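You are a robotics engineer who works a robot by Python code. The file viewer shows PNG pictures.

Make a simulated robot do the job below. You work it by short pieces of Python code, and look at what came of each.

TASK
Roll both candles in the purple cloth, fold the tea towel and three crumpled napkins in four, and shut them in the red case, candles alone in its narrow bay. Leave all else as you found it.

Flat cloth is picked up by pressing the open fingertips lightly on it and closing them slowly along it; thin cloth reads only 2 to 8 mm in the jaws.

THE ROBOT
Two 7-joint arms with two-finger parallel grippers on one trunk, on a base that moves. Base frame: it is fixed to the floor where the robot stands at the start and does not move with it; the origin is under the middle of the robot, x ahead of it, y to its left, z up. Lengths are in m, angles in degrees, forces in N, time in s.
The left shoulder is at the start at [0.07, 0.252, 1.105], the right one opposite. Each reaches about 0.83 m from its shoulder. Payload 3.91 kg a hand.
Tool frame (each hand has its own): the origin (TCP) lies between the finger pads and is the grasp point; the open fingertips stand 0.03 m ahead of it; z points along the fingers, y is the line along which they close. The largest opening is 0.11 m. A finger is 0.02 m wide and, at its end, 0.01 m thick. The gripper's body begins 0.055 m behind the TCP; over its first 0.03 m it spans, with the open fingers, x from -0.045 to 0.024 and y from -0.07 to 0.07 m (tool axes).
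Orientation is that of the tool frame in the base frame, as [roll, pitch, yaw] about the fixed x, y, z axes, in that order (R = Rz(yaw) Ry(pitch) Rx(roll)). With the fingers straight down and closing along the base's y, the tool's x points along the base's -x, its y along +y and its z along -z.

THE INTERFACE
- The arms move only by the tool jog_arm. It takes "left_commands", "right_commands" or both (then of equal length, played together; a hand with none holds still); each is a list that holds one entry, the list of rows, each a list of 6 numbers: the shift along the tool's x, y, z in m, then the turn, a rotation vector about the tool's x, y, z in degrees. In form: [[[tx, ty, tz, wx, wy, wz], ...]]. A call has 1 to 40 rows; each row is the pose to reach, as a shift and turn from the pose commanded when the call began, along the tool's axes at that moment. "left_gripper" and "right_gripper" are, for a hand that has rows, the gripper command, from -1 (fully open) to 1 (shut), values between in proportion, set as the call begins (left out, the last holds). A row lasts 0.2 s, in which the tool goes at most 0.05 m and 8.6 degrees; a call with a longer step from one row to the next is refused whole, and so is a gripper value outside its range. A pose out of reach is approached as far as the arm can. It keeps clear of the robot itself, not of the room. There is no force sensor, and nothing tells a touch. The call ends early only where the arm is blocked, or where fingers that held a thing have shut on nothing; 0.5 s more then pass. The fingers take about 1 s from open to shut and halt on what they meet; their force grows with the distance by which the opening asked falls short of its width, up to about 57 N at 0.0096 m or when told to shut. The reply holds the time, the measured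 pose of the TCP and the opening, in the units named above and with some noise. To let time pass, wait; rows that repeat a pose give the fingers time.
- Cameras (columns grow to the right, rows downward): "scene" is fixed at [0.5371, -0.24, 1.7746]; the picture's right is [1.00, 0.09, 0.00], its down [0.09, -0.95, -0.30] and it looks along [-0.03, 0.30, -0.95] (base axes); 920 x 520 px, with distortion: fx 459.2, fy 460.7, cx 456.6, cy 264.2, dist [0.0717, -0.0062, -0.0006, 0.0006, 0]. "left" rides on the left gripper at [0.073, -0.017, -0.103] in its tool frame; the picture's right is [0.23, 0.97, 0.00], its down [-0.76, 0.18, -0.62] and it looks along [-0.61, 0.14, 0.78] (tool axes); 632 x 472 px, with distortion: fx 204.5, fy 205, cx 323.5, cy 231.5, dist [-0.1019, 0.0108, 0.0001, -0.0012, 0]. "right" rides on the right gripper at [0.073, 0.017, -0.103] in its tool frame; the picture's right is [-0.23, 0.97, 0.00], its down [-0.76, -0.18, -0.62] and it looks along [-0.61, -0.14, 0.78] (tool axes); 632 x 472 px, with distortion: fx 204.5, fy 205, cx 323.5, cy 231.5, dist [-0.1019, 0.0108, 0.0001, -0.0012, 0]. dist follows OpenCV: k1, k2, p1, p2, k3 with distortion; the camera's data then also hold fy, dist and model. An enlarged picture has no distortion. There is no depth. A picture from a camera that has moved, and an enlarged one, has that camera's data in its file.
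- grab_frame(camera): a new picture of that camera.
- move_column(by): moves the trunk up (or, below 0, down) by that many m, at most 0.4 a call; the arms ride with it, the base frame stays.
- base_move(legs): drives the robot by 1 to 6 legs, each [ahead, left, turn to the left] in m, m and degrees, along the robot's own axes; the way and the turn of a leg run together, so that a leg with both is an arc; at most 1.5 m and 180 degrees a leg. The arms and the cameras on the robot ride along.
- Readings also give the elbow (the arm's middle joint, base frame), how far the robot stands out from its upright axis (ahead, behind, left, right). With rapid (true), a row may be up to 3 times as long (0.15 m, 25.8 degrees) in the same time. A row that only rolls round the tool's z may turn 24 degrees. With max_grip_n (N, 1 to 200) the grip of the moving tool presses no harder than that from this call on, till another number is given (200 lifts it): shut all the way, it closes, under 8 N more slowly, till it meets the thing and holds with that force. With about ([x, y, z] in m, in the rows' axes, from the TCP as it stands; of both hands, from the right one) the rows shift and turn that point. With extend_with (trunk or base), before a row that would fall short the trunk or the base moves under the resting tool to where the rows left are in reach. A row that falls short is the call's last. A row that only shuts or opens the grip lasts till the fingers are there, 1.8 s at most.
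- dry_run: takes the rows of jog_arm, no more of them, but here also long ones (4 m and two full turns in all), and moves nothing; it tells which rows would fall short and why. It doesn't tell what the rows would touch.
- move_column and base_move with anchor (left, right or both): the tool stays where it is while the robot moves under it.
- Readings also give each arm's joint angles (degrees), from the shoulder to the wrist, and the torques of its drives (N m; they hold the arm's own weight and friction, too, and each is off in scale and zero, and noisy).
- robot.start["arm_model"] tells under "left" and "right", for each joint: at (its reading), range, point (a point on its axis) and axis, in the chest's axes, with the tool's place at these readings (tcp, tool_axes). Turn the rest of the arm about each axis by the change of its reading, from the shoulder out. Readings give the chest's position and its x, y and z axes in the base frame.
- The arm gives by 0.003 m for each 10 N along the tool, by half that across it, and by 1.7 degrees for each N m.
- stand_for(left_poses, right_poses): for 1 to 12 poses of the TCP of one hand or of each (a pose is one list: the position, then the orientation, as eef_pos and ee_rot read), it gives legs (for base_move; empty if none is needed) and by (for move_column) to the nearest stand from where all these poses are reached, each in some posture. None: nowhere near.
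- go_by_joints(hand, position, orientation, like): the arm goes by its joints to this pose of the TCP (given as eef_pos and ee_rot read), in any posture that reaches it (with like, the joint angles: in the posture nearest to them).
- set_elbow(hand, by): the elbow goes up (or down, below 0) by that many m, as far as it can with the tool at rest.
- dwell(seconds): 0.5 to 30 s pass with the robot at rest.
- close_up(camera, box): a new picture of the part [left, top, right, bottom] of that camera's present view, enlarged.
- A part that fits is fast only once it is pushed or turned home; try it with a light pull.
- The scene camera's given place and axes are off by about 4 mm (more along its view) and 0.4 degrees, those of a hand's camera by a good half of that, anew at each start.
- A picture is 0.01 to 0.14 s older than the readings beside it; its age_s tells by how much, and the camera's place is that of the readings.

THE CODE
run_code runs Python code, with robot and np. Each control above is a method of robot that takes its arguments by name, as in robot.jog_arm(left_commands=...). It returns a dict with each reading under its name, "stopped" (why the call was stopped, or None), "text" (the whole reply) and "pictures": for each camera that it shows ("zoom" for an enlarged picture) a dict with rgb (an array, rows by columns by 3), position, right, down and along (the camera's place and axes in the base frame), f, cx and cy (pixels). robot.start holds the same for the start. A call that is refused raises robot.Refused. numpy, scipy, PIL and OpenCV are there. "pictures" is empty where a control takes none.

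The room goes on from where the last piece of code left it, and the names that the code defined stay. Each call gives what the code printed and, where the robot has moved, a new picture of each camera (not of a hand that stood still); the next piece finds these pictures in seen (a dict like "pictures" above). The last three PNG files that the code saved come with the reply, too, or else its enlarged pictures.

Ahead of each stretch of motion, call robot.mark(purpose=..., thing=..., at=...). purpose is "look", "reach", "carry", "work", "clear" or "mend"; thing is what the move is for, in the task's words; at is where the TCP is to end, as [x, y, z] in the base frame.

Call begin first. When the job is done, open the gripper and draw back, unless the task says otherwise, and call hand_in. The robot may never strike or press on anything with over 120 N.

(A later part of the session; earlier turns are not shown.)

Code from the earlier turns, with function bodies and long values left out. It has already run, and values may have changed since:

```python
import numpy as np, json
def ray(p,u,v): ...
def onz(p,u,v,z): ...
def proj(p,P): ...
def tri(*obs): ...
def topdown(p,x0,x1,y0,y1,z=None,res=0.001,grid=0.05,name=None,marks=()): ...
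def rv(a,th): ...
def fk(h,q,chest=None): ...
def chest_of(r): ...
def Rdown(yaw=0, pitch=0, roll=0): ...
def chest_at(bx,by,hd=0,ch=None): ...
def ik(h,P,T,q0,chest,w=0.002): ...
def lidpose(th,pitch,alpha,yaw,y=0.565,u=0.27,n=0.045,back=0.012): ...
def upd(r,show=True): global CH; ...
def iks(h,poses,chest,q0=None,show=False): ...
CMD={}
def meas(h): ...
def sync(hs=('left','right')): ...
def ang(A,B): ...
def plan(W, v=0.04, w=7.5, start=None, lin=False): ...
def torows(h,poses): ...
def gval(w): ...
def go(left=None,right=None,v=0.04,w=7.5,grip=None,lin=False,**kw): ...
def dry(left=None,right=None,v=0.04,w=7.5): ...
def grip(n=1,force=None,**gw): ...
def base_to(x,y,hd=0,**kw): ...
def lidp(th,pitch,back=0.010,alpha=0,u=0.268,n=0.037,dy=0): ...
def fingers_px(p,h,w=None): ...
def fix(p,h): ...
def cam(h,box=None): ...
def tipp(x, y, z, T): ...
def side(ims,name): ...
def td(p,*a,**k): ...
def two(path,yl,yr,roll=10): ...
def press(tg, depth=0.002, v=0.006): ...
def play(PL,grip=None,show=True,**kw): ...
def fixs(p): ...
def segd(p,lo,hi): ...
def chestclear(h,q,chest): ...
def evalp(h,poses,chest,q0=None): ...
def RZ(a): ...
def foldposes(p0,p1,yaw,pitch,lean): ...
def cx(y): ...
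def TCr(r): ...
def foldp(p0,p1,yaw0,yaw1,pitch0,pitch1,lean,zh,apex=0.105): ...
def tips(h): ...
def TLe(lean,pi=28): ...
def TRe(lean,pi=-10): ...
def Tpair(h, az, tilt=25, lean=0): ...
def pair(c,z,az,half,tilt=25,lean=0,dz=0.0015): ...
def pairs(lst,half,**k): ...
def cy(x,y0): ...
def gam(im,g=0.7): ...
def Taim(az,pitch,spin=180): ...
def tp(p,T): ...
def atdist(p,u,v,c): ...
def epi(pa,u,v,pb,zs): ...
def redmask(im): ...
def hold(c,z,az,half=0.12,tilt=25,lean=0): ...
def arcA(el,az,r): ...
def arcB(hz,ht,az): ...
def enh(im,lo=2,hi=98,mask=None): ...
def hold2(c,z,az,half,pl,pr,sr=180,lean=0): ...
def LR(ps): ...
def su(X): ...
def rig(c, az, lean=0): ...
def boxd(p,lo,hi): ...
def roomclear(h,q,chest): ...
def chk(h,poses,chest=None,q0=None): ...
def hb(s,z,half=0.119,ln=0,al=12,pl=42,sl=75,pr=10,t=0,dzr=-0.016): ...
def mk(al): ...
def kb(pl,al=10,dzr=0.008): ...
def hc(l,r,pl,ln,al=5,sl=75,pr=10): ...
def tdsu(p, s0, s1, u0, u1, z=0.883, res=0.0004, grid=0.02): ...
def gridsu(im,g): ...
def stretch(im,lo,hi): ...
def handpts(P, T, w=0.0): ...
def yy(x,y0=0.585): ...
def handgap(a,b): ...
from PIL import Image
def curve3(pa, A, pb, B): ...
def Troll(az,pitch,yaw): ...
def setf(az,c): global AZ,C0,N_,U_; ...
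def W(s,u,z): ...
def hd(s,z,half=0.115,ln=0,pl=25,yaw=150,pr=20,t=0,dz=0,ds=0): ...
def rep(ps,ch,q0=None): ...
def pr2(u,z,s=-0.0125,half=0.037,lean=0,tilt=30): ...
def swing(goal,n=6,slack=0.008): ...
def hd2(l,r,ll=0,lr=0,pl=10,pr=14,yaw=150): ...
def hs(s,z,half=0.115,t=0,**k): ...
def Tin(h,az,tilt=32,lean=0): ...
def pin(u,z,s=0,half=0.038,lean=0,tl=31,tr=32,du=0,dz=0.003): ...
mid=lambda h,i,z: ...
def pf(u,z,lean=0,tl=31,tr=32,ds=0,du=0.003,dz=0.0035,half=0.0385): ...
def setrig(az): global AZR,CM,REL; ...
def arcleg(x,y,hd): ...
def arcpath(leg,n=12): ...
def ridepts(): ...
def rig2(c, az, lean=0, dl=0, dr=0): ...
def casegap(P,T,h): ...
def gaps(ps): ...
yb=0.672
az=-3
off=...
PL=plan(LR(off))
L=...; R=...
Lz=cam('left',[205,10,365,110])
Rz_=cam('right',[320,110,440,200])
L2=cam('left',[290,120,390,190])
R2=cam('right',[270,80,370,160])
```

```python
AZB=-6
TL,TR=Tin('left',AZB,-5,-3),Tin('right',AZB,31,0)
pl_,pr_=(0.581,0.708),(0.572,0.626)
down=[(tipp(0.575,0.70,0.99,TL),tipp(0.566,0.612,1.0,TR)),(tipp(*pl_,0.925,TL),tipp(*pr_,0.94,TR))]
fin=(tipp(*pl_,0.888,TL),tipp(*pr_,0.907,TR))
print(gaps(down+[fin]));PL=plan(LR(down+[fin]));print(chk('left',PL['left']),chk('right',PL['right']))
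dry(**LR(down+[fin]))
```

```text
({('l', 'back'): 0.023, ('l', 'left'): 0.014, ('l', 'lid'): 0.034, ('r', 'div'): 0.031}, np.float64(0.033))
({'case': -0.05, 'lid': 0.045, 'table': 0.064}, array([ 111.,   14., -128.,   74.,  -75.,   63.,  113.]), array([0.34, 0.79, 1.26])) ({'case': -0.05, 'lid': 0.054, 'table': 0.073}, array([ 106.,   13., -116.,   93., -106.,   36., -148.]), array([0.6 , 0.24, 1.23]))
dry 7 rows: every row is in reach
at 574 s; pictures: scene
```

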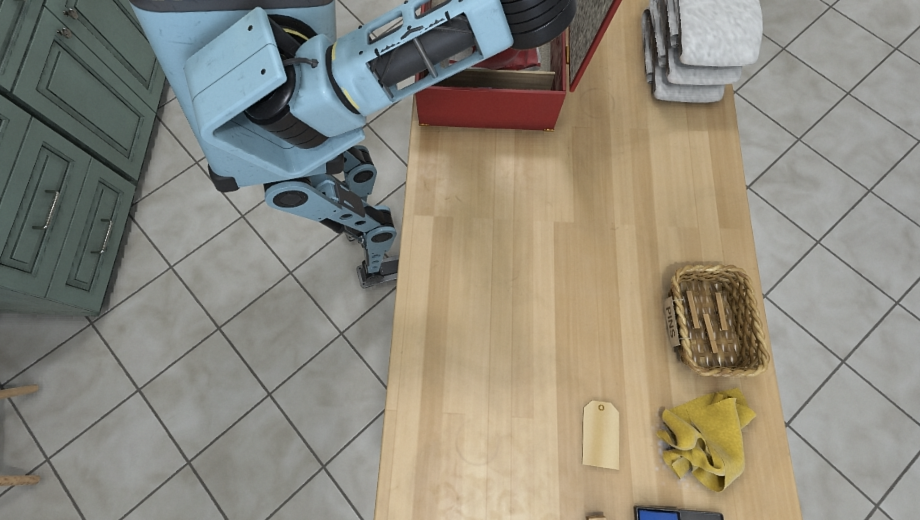

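```python
robot.mark(purpose='mend',thing='turned-under corner of the blue napkin',at=list(fin[0][0]))
Lprev=cam('left')
go(**LR(down),v=[0.035,0.025],grip=dict(left=0.05,right=0.05))
L=cam('left');R=cam('right')
print(L['position'])
Rz_=cam('right',[220,80,440,260]);Image.fromarray(gam(Rz_['rgb'],0.6)).resize((948,708)).save('b.png')
Lz=cam('left',[220,80,440,280]);Image.fromarray(gam(Lz['rgb'],0.5)).resize((948,708)).save('a.png')
```

```text
left at [0.5819 0.7052 0.9559] err [-0.0004 -0.      0.0002] 0.1 deg w 0.0505 q [ 115.   15. -126.   77.  -73.   66.  113.] rows 7
right at [0.5699 0.611  0.9704] err [-0.0005  0.0004 -0.0005] 0.1 deg w 0.0497 q [ 109.   13. -115.   94. -103.   38. -149.] rows 7
[0.5794 0.7704 1.0642]
at 576 s; pictures: scene, right, left, b.png, a.png
```

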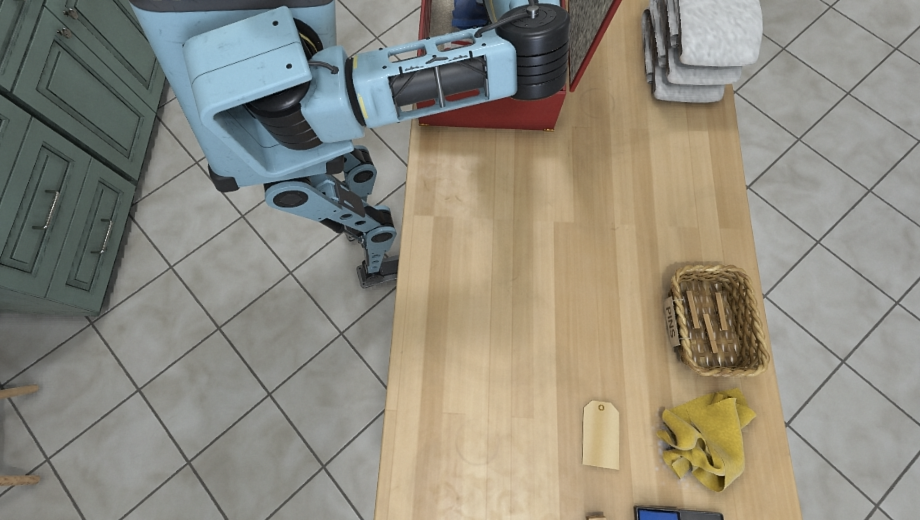

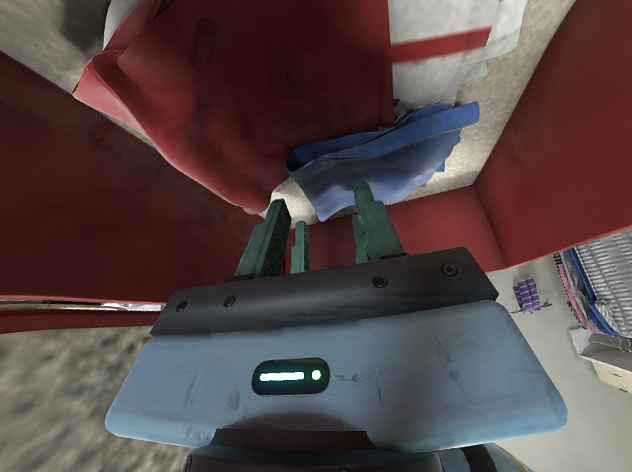

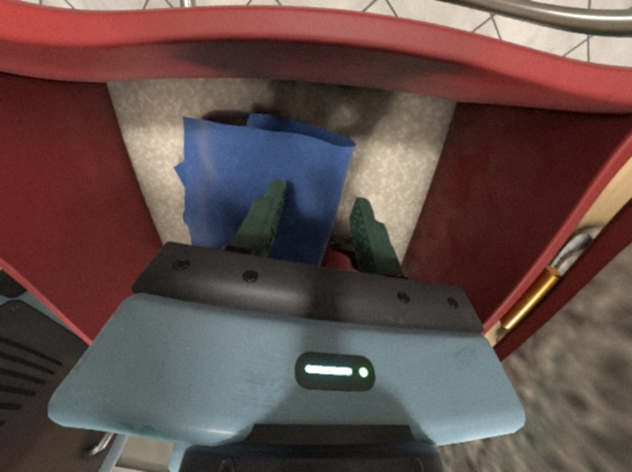

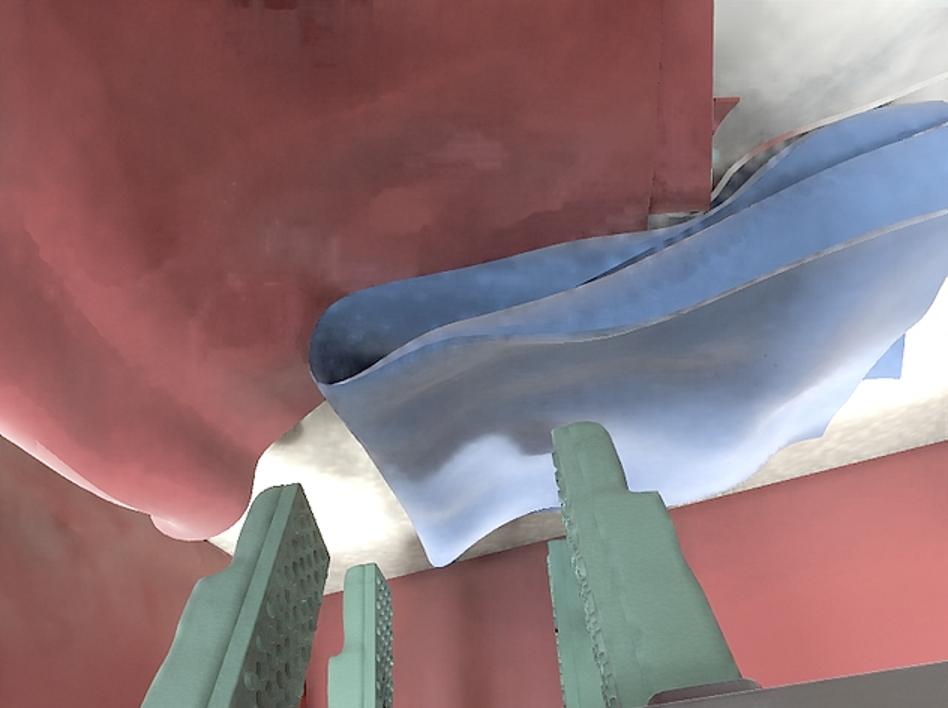

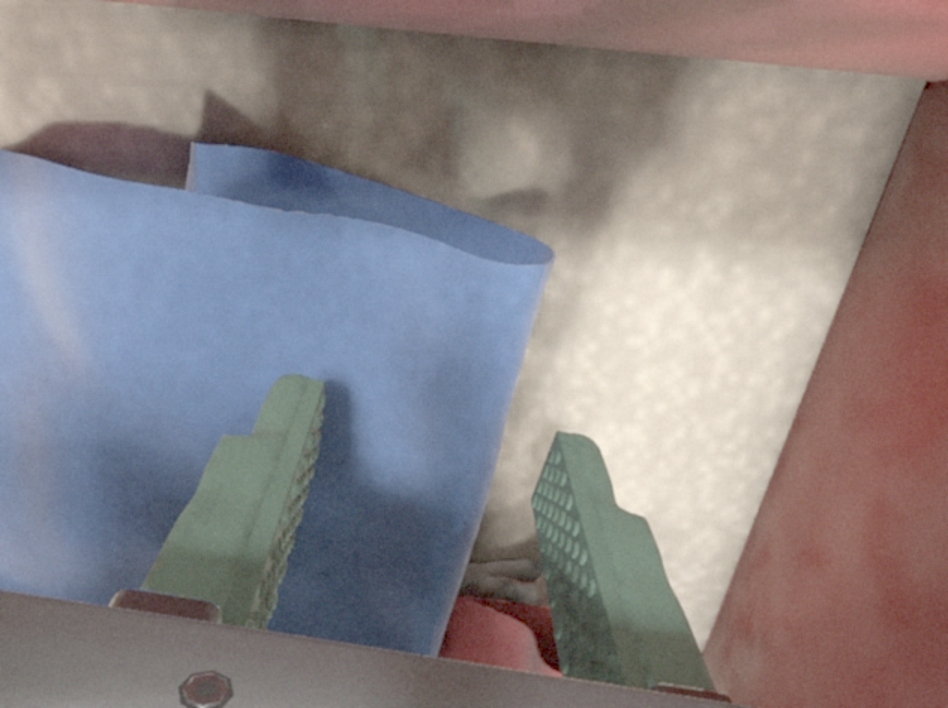

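```python
go(**LR([(tipp(*pl_,0.897,TL),tipp(*pr_,0.914,TR)),(tipp(*pl_,0.889,TL),tipp(*pr_,0.907,TR))]),v=[0.018,0.006])
Rz_=cam('right',[220,80,440,260]);Image.fromarray(gam(Rz_['rgb'],0.6)).resize((948,708)).save('b.png')
Lz=cam('left',[220,80,440,280]);Image.fromarray(gam(Lz['rgb'],0.5)).resize((948,708)).save('a.png')
```

```text
left at [0.5822 0.7056 0.9205] err [-0.0001  0.0004  0.0008] 0.3 deg w 0.0505 q [ 111.   14. -127.   74.  -75.   63.  113.] rows 4
right at [0.5701 0.6111 0.9374] err [-0.0003  0.0005 -0.0005] 0.1 deg w 0.0497 q [ 105.   12. -116.   92. -107.   36. -148.] rows 4
at 577 s; pictures: scene, right, left, b.png, a.png
```

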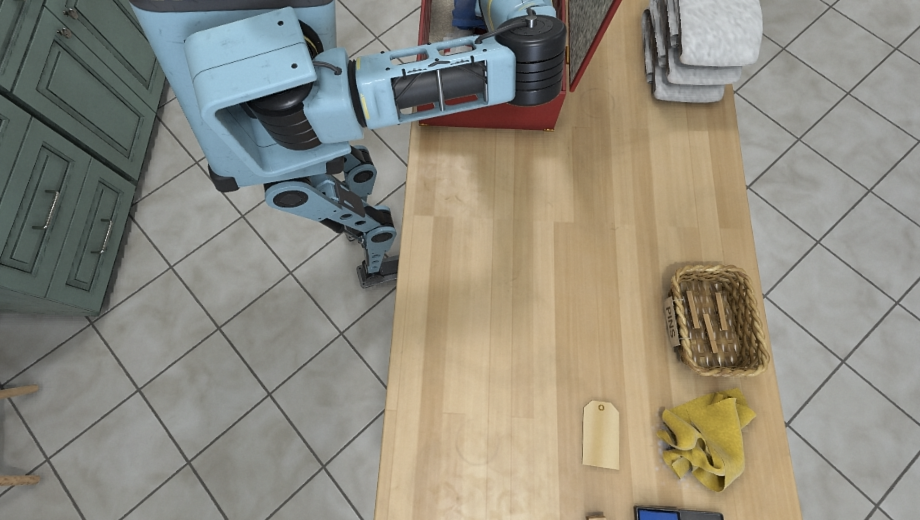

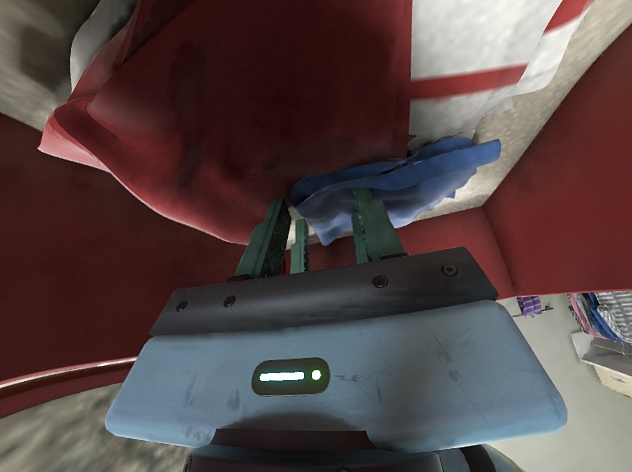

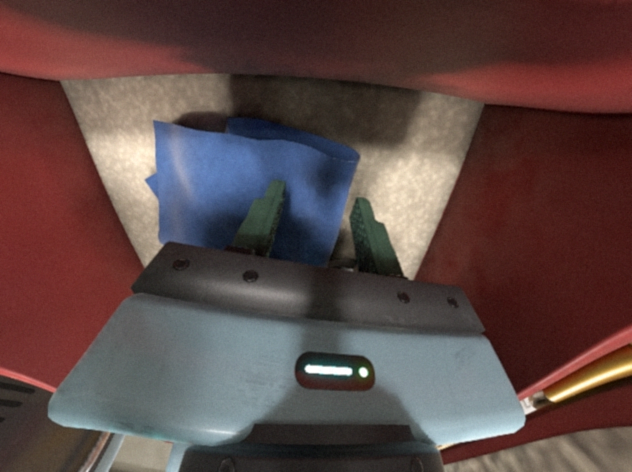

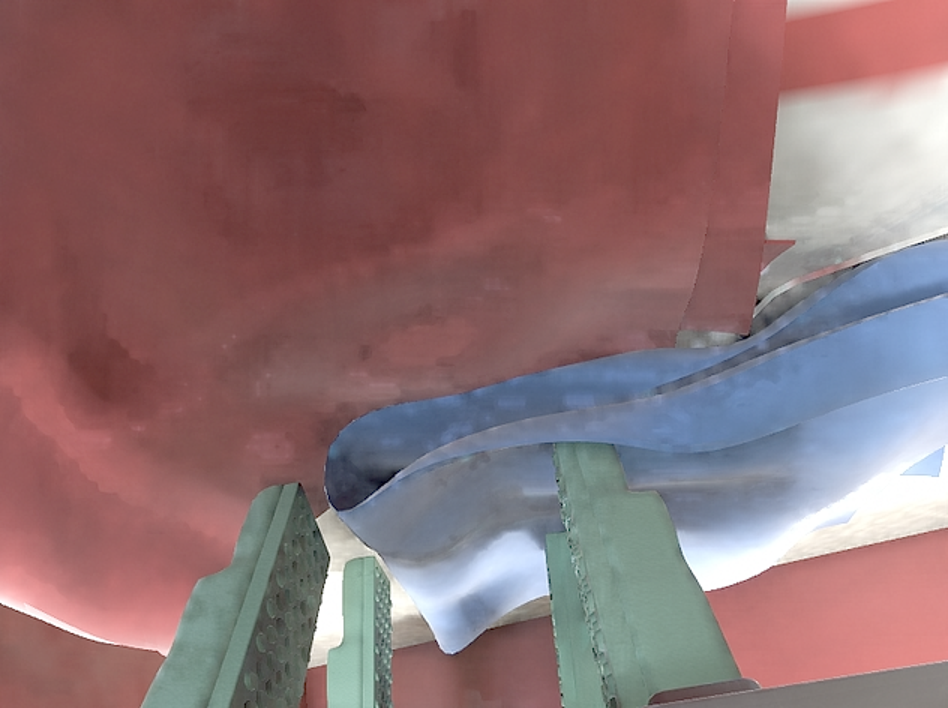

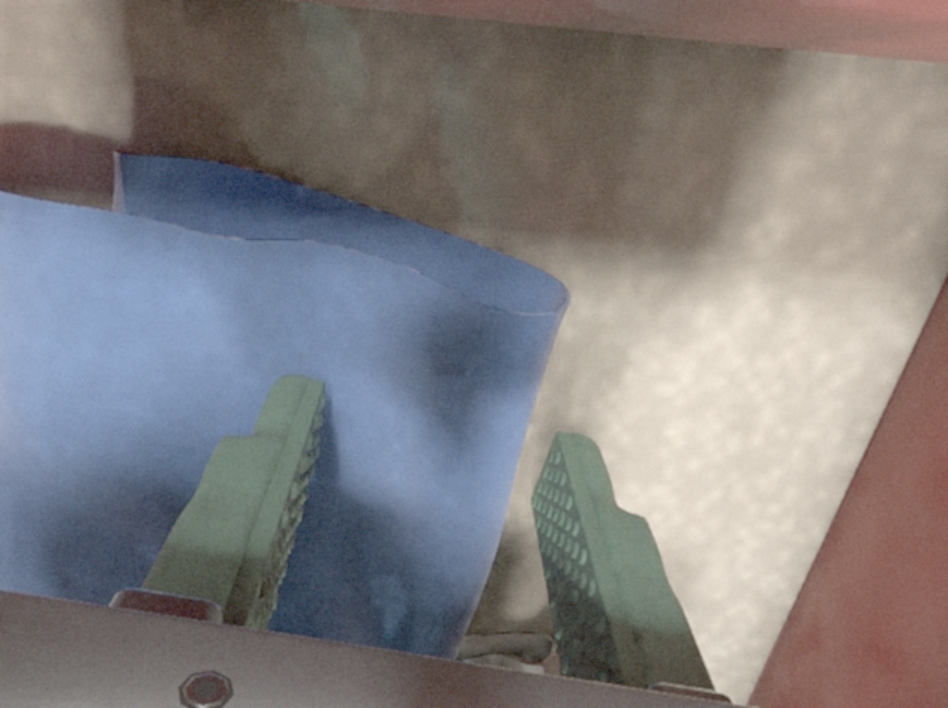

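```python
play({'left':[tipp(*pl_,0.888,TL)],'right':[tipp(*pr_,0.9055,TR)]},dict(left=0,right=0),max_grip_n=7)
grip(left=0,right=0,force=7)
Rz_=cam('right',[220,80,440,260]);Image.fromarray(gam(Rz_['rgb'],0.6)).resize((948,708)).save('b.png')
Lz=cam('left',[220,80,440,280]);Image.fromarray(gam(Lz['rgb'],0.5)).resize((948,708)).save('a.png')
```

```text
left at [0.5821 0.7055 0.9201] err [-0.0002  0.0003  0.0014] 0.3 deg w 0.0348 q [ 111.   14. -127.   74.  -75.   64.  113.] rows 1
right at [0.5698 0.611  0.9361] err [-0.0006  0.0004 -0.0003] 0.1 deg w 0.0338 q [ 105.   12. -116.   92. -107.   36. -148.] rows 1
left at [0.5823 0.7053 0.9197] err [0.     0.0001 0.001 ] 0.2 deg w 0.0205 q [ 111.   14. -127.   74.  -75.   64.  113.] rows 1
right at [0.5699 0.6113 0.9362] err [-0.0005  0.0007 -0.0002] 0.2 deg w 0.0219 q [ 105.   12. -116.   92. -107.   36. -148.] rows 1
at 581 s; pictures: scene, right, left, b.png, a.png
```

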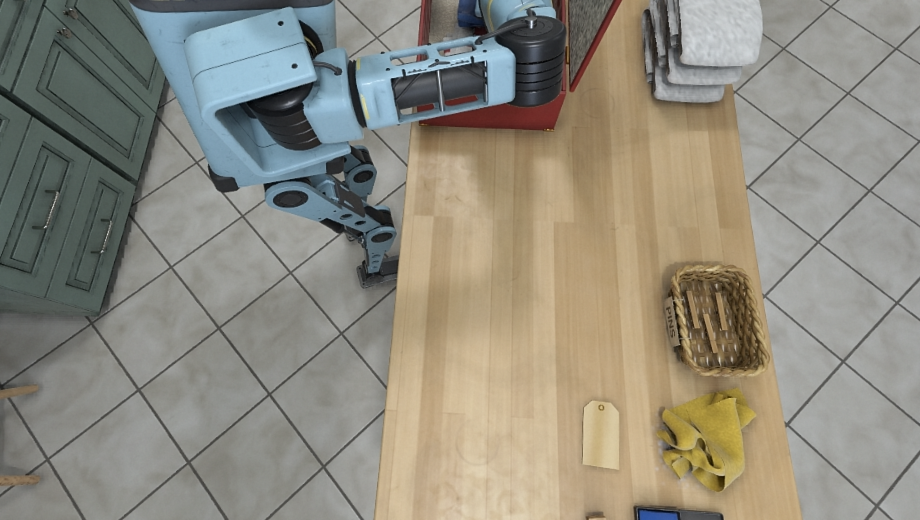

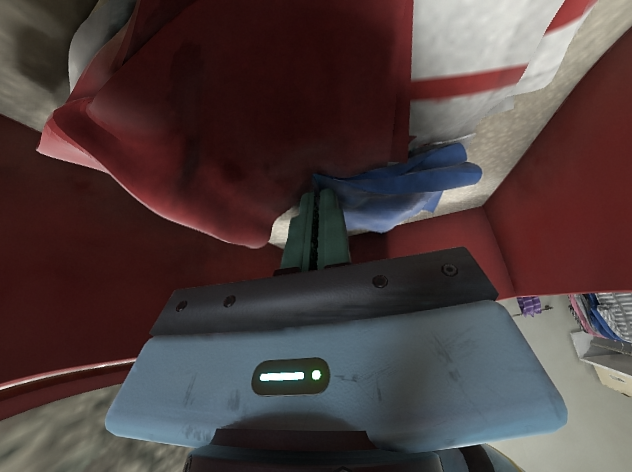

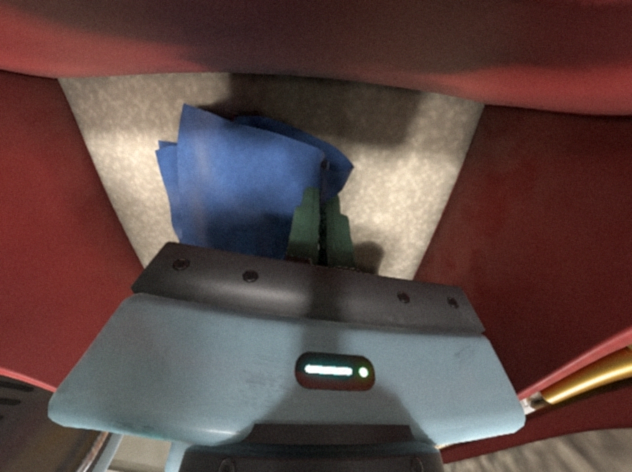

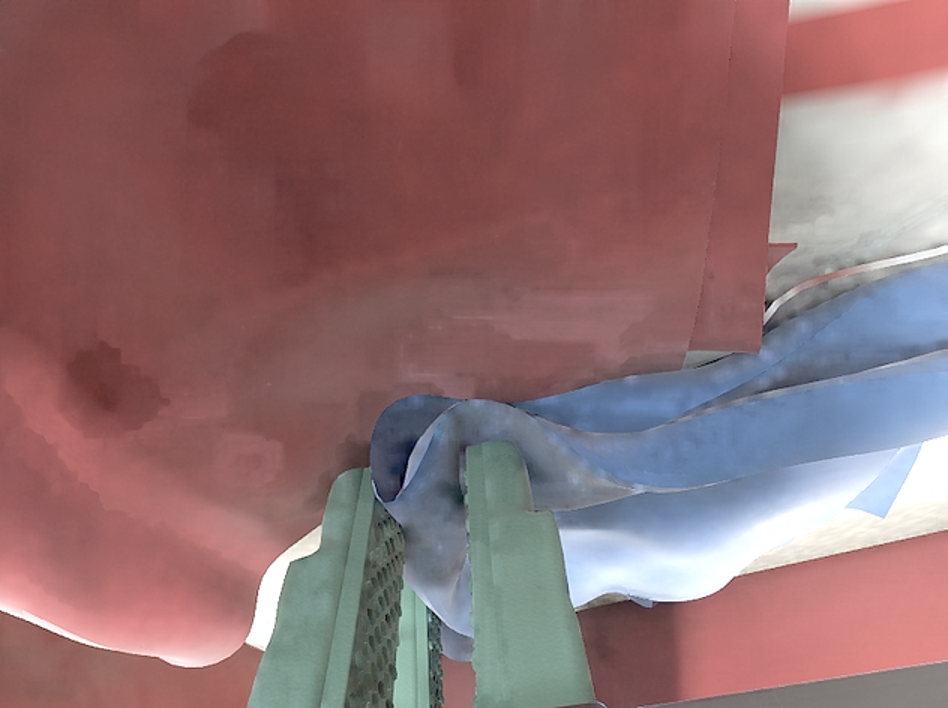

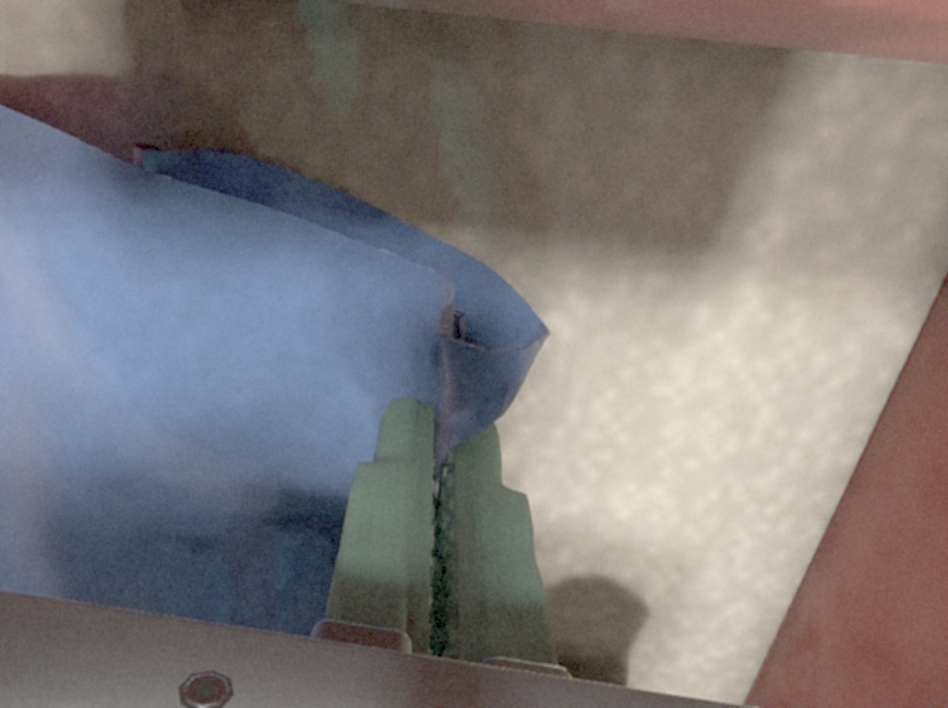

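```python
grip(left=0,right=0,force=35)
def tipsc(h): return CMD[h][0]+0.03*CMD[h][1][:,2]
l0,r0=tipsc('left'),tipsc('right');print(l0,r0)
TL2,TR2=Tin('left',AZB,0,0),Tin('right',AZB,28,0)
up=[(tp(l0+[-0.002,0,0.022],TL),tp(r0+[-0.002,0.001,0.008],TR)),
    (tp(l0+[-0.025,0,0.075],TL2),tp(r0+[-0.025,0.001,0.055],TR2)),
    (tp(l0+[-0.05,-0.005,0.125],TL2),tp(r0+[-0.05,-0.005,0.106],TR2)),
    (tp(l0+[-0.05,-0.02,0.16],TL2),tp(r0+[-0.05,-0.02,0.141],TR2))]
print(gaps(up))
if dry(**LR(up),v=0.02):
    go(**LR(up),v=[0.012,0.02,0.025,0.025])
    Rz_=cam('right',[200,40,440,240]);Image.fromarray(gam(Rz_['rgb'],0.6)).resize((948,708)).save('b.png')
    Lz=cam('left',[210,40,450,240]);Image.fromarray(gam(Lz['rgb'],0.5)).resize((948,708)).save('a.png')
```

```text
left at [0.5826 0.7057 0.9201] err [0.0003 0.0005 0.0014] 0.2 deg w 0.0024 q [ 111.   14. -127.   74.  -75.   64.  113.] rows 1
right at [0.5702 0.6112 0.9362] err [-0.0002  0.0006 -0.0002] 0.3 deg w 0.0027 q [ 105.   12. -116.   92. -107.   36. -148.] rows 1
[0.581  0.708  0.8889] [0.572  0.626  0.9107]
({('l', 'back'): 0.033}, np.float64(0.036))
dry 10 rows: every row is in reach
left at [0.5303 0.6875 1.0787] err [-0.0007 -0.0005 -0.0002] 0.2 deg w 0.0024 q [ 130.   26. -121.   96.  -67.   70.  118.] rows 10
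right at [0.5203 0.5931 1.0787] err [-0.0002  0.0011  0.0006] 0.1 deg w 0.0027 q [ 121.   16. -108.  106.  -93.   49. -145.] rows 10
at 585 s; pictures: scene, right, left, b.png, a.png
```

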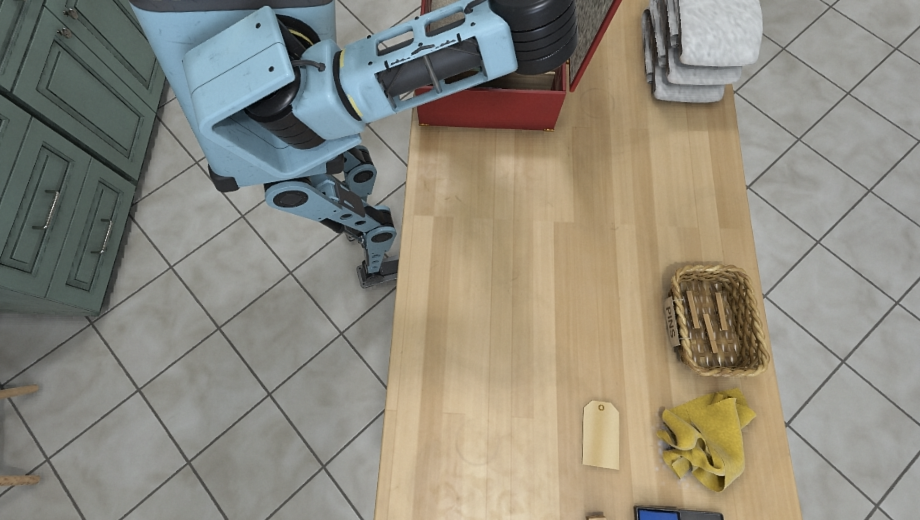

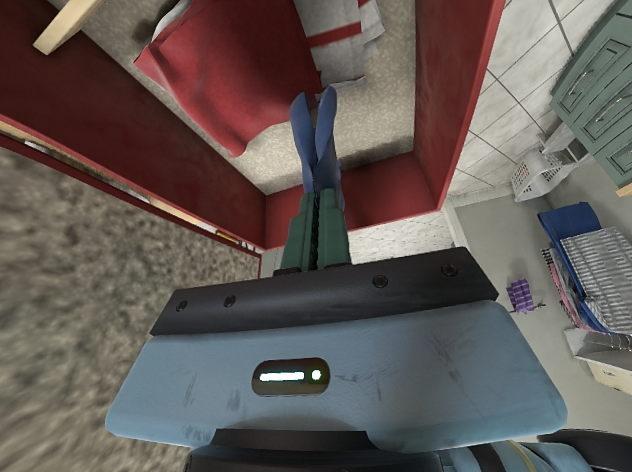

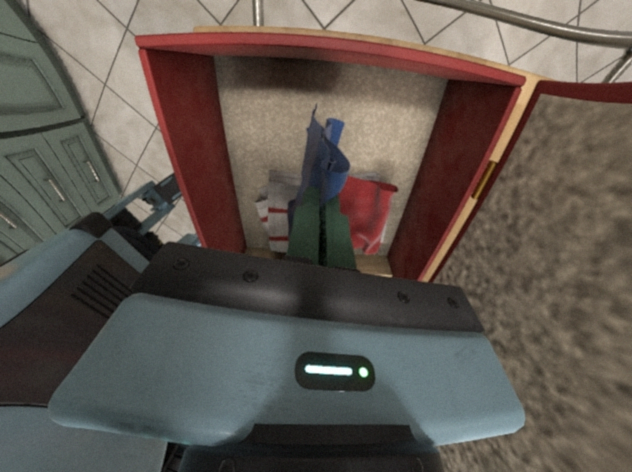

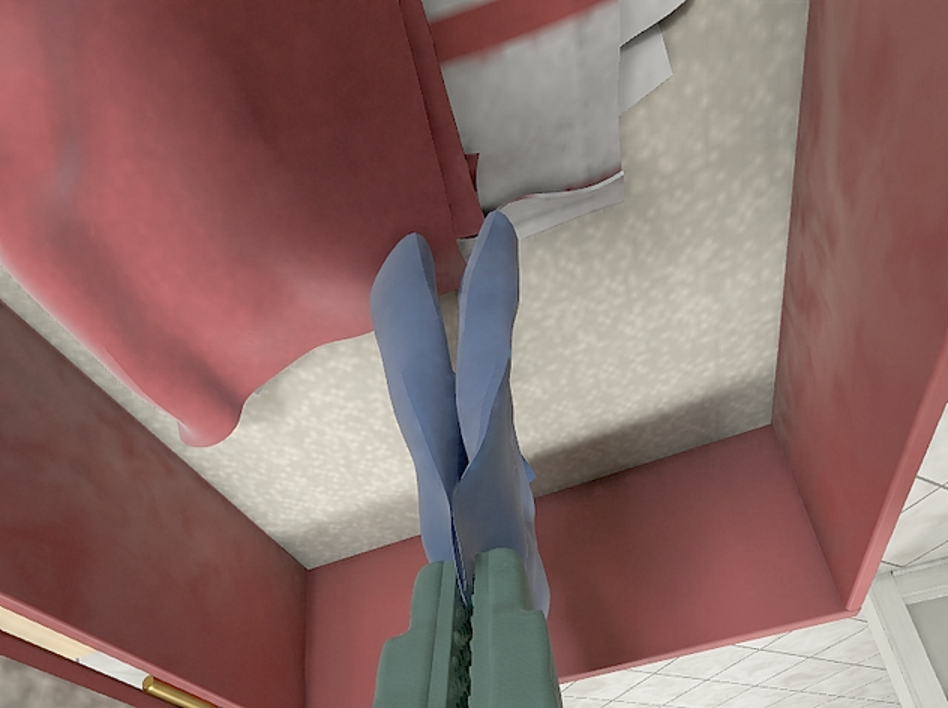

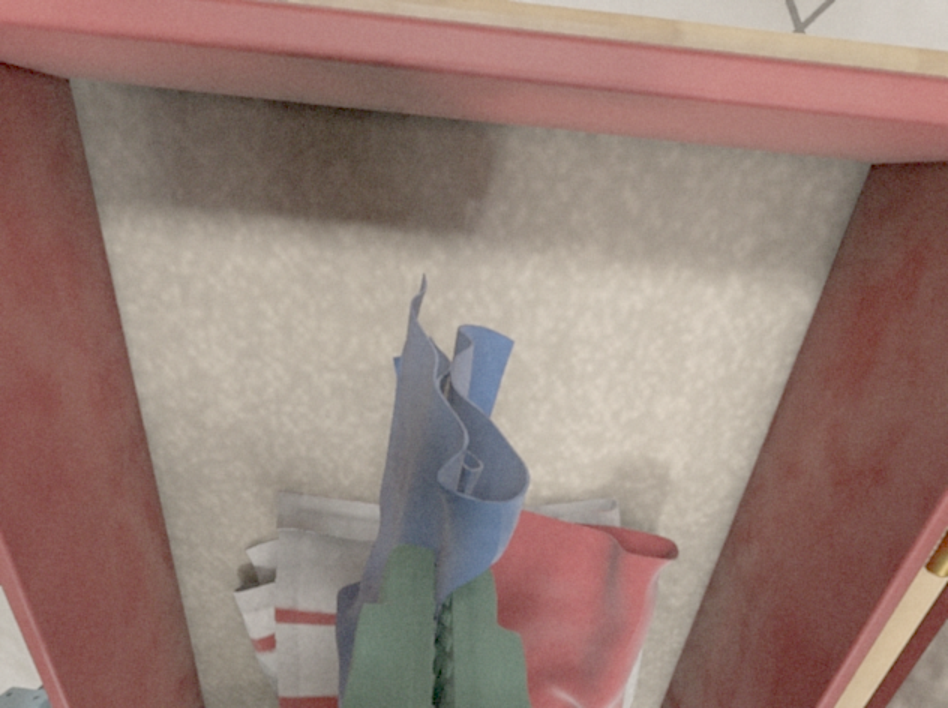

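```python
L2=cam('left',[285,90,365,180]);Image.fromarray(gam(L2['rgb'],0.5)).resize((1106,826)).save('a.png')
k=1/1.5
print(tips('left'),tips('right'))
for nm,a in [('near outer corner',(424,274)),('hook tip',(514,341)),('hook bend',(462,326)),('2nd',(394,357)),('inner loop',(472,462)),('outer loop',(480,500))]:
    o,d=ray(Lz,a[0]*k,a[1]*k);print(nm,[(o+(y-o[1])/d[1]*d).round(3).tolist() for y in (0.73,0.72,0.705,0.69)])
for a in [(497,211),(414,233)]:
    o,d=ray(Rz_,a[0]*k,a[1]*k);print([(o+(y-o[1])/d[1]*d).round(3).tolist() for y in (0.585,0.592,0.60)])
print(tri((Lz,394*k,357*k),(Rz_,534*k,475*k)),tri((Lz,424*k,274*k),(Rz_,534*k,475*k)))
```

```text
[0.5304 0.6874 1.0487] [0.5218 0.6072 1.0522]
near outer corner [[0.519, 0.73, 0.839], [0.518, 0.72, 0.735], [0.516, 0.705, 0.578], [0.514, 0.69, 0.422]]
hook tip [[0.548, 0.73, 0.976], [0.556, 0.72, 0.913], [0.568, 0.705, 0.819], [0.58, 0.69, 0.725]]
hook bend [[0.533, 0.73, 0.963], [0.537, 0.72, 0.896], [0.541, 0.705, 0.797], [0.546, 0.69, 0.697]]
2nd [[0.516, 0.73, 1.019], [0.514, 0.72, 0.969], [0.51, 0.705, 0.895], [0.507, 0.69, 0.821]]
inner loop [[0.532, 0.73, 1.084], [0.534, 0.72, 1.054], [0.539, 0.705, 1.01], [0.543, 0.69, 0.966]]
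outer loop [[0.532, 0.73, 1.099], [0.535, 0.72, 1.074], [0.539, 0.705, 1.036], [0.544, 0.69, 0.999]]
[[0.499, 0.585, 0.955], [0.5, 0.592, 0.943], [0.501, 0.6, 0.929]]
[[0.523, 0.585, 0.95], [0.525, 0.592, 0.937], [0.527, 0.6, 0.923]]
(array([0.5139, 0.7122, 0.9316]), [0.0021, 0.0021]) (array([0.5192, 0.7368, 0.9095]), [0.0005, 0.0005])
at 585 s; pictures: a.png
```

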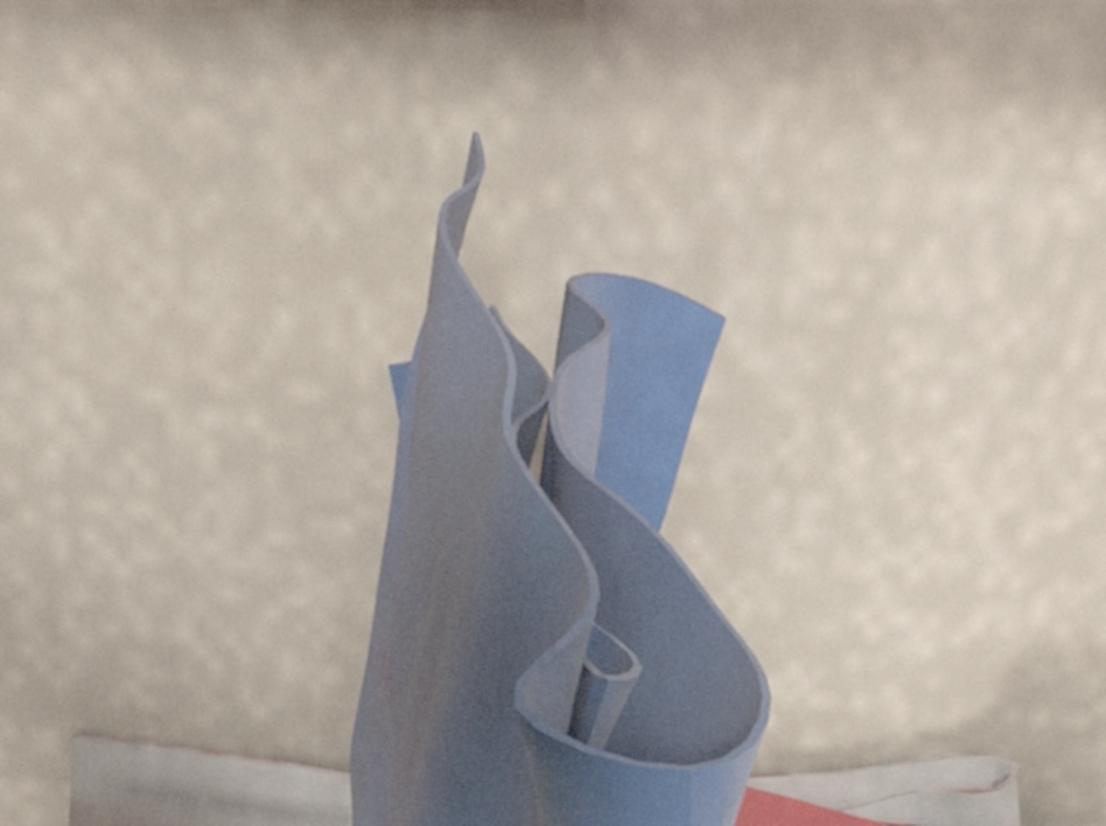

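```python
def pk(x,y,z,az,lean,tl=10,tr=16,half=0.042,dz=0.0015):
    Q=RZ(az)@rv([0,1,0],-np.radians(lean))@RZ(-az);u=RZ(az)@np.array([0,1.,0]);c=np.array([x,y,z])
    return tp(c+half*u-[0,0,dz],Q@Tin('left',az,tl)),tp(c-half*u+[0,0,dz],Q@Tin('right',az,tr))
yb=0.572;az=-2
a=[pk(0.565,0.61,1.075,az-2,6,6,21),pk(0.61,yb,1.065,az,16),pk(0.603,yb,1.034,az,18)]
b=[pk(0.572,yb,1.021,az,18),pk(0.542,yb,1.008,az,14),pk(0.515,yb,0.98,az,8),pk(0.502,yb,0.949,az,1),pk(0.497,yb,0.926,az,-4)]
print(gaps(a+b));PL=plan(LR(a+b));print(chk('left',PL['left']),chk('right',PL['right']))
if dry(**LR(a+b),v=0.025):
    go(**LR(a+b),v=[0.035,0.03,0.02,0.018,0.018,0.018,0.016,0.012])
    Rz_=cam('right',[120,40,400,260]);Image.fromarray(gam(Rz_['rgb'],0.6)).resize((948,708)).save('b.png')
    Lz=cam('left',[260,60,540,280]);Image.fromarray(gam(Lz['rgb'],0.5)).resize((948,708)).save('a.png')
```

```text
({('l', 'front'): 0.031, ('r', 'front'): 0.017, ('r', 'right'): 0.033}, np.float64(0.035))
({'case': -0.025, 'lid': 0.061}, array([ 116.,   22., -124.,   99.,  -69.,   56.,  127.]), array([0.31, 0.82, 1.29])) ({'case': -0.025, 'lid': 0.066}, array([ 111.,   18., -116.,  111.,  -97.,   50., -148.]), array([0.61, 0.2 , 1.27]))
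dry 13 rows: every row is in reach
left at [0.4997 0.6174 0.9543] err [-0.001  -0.0017  0.0003] 0.6 deg w 0.0024 q [ 116.   22. -124.   99.  -69.   56.  127.] rows 16
right at [0.4978 0.5242 0.9584] err [0.0005 0.0025 0.0021] 0.5 deg w 0.0027 q [ 111.   18. -116.  111.  -97.   49. -148.] rows 16
at 589 s; pictures: scene, right, left, b.png, a.png
```

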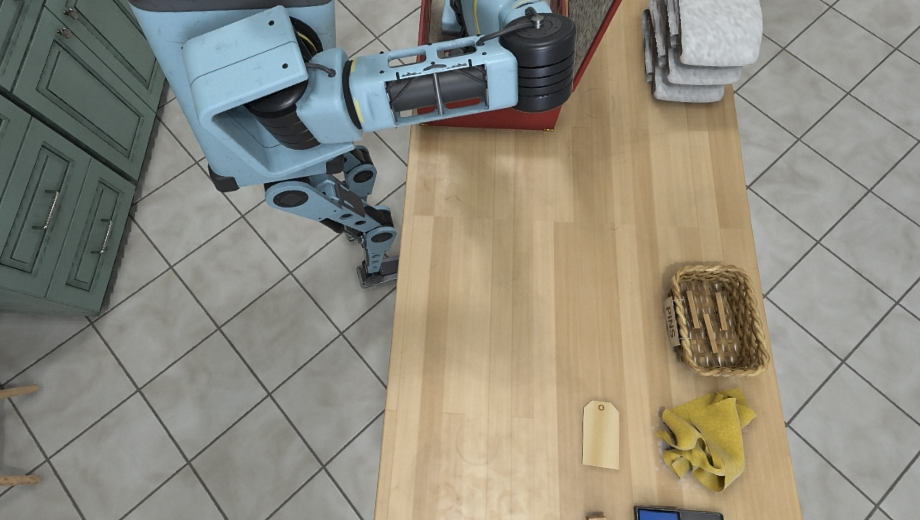

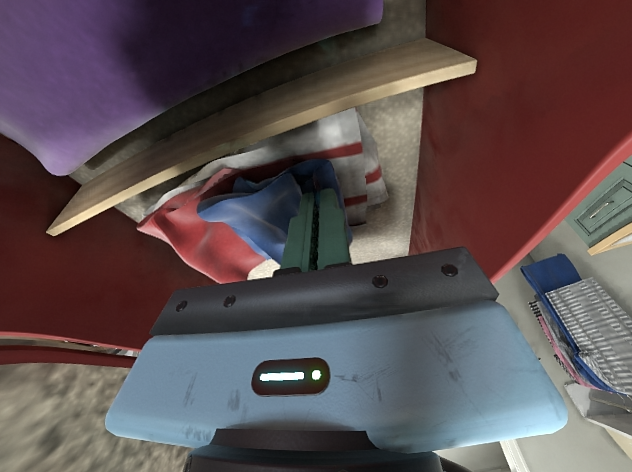

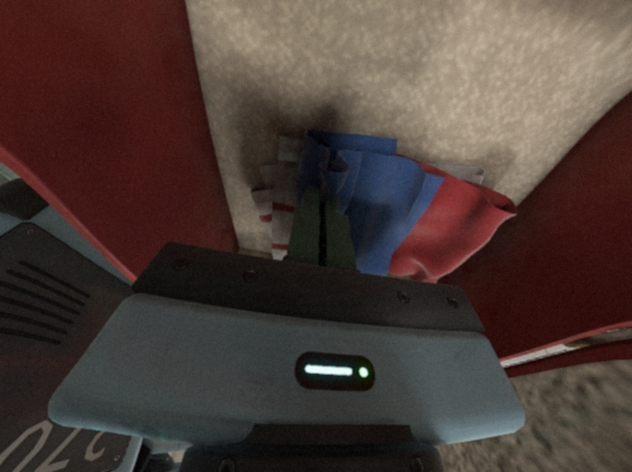

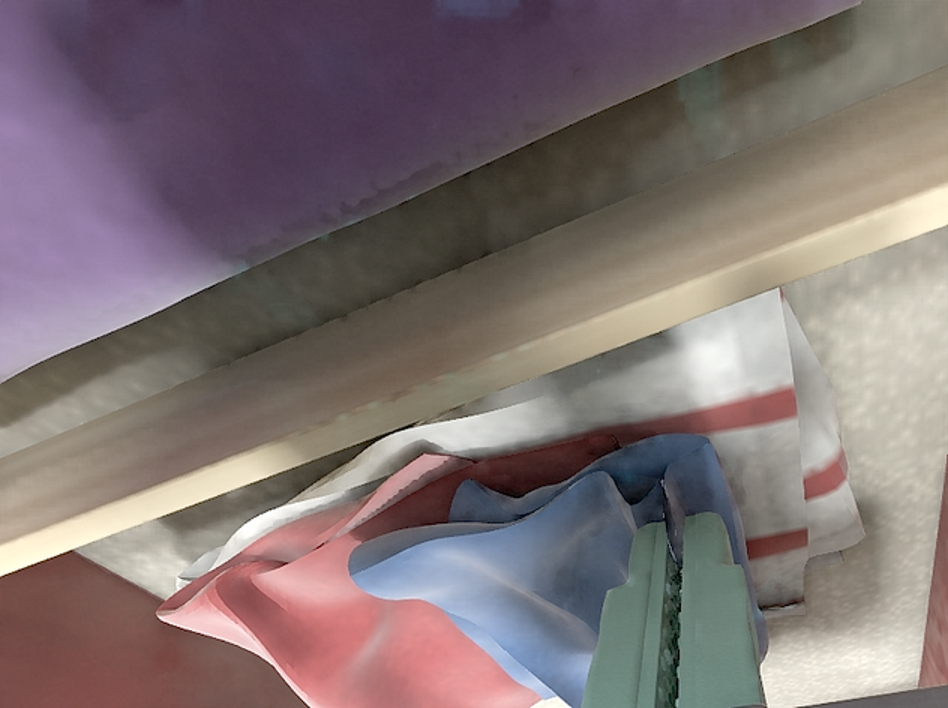

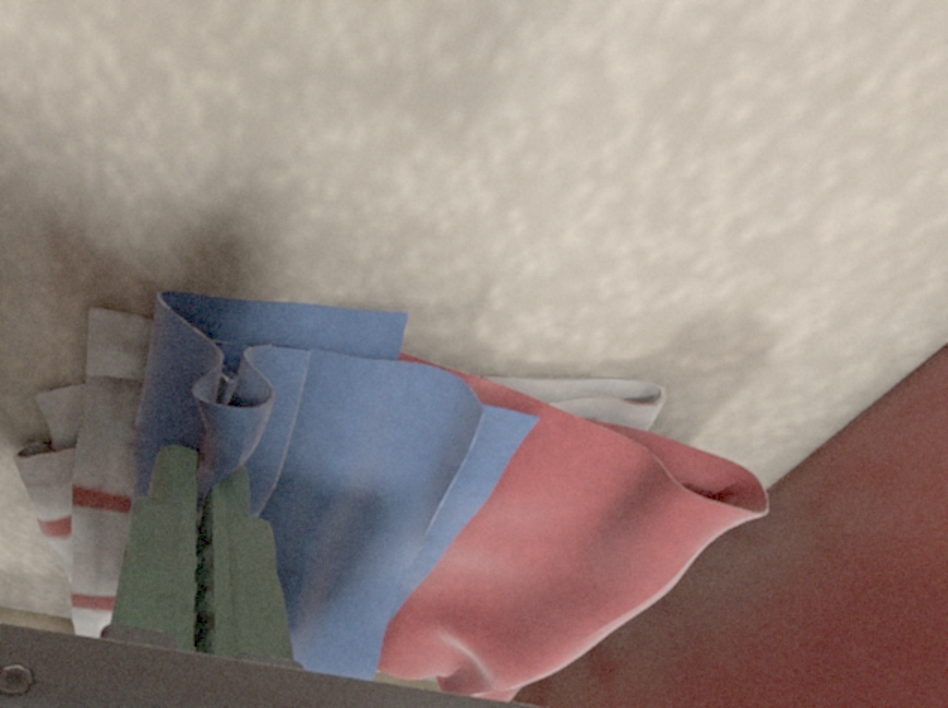

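```python
k=1/1.5
for nm,a,z in [('under corner',(408,313),0.902),('top corner',(540,418),0.915),('bulge',(160,295),0.905),('top end mid',(385,640),0.915)]: print(nm,onz(Lz,a[0]*k,a[1]*k,z).round(3))
for nm,a,z in [('under end',(455,500),0.907),('top end',(350,565),0.918),('bulge',(712,440),0.905)]: print(nm,onz(Rz_,a[0]*k,a[1]*k,z).round(3))
```

```text
under corner [0.54  0.66  0.902]
top corner [0.579 0.648 0.915]
bulge [0.479 0.652 0.905]
top end mid [0.585 0.545 0.915]
under end [0.558 0.512 0.907]
top end [0.592 0.514 0.918]
bulge [0.482 0.519 0.905]
at 589 s; pictures: none, as the robot has not moved
```

```python
c=[pk(0.483,yb,0.938,az,-4,half=0.0395),pk(0.463,yb,0.943,az,-4,half=0.0395)]
print(gaps(c))
if dry(**LR(c),v=0.012):
    go(**LR(c),v=0.012)
    Rz_=cam('right',[120,80,400,300]);Image.fromarray(gam(Rz_['rgb'],0.6)).resize((948,708)).save('b.png')
    Lz=cam('left',[260,60,540,280]);Image.fromarray(gam(Lz['rgb'],0.5)).resize((948,708)).save('a.png')
```

```text
({('l', 'front'): 0.023, ('r', 'front'): 0.021}, np.float64(0.03))
dry 4 rows: every row is in reach
left at [0.4666 0.6161 0.9712] err [-0.     -0.0005  0.0002] 0.5 deg w 0.0024 q [ 121.   26. -126.  108.  -70.   54.  132.] rows 4
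right at [0.4642 0.5254 0.9744] err [0.0009 0.0012 0.0011] 0.1 deg w 0.0027 q [ 114.   16. -115.  115.  -98.   51. -141.] rows 4
at 590 s; pictures: scene, right, left, b.png, a.png
```

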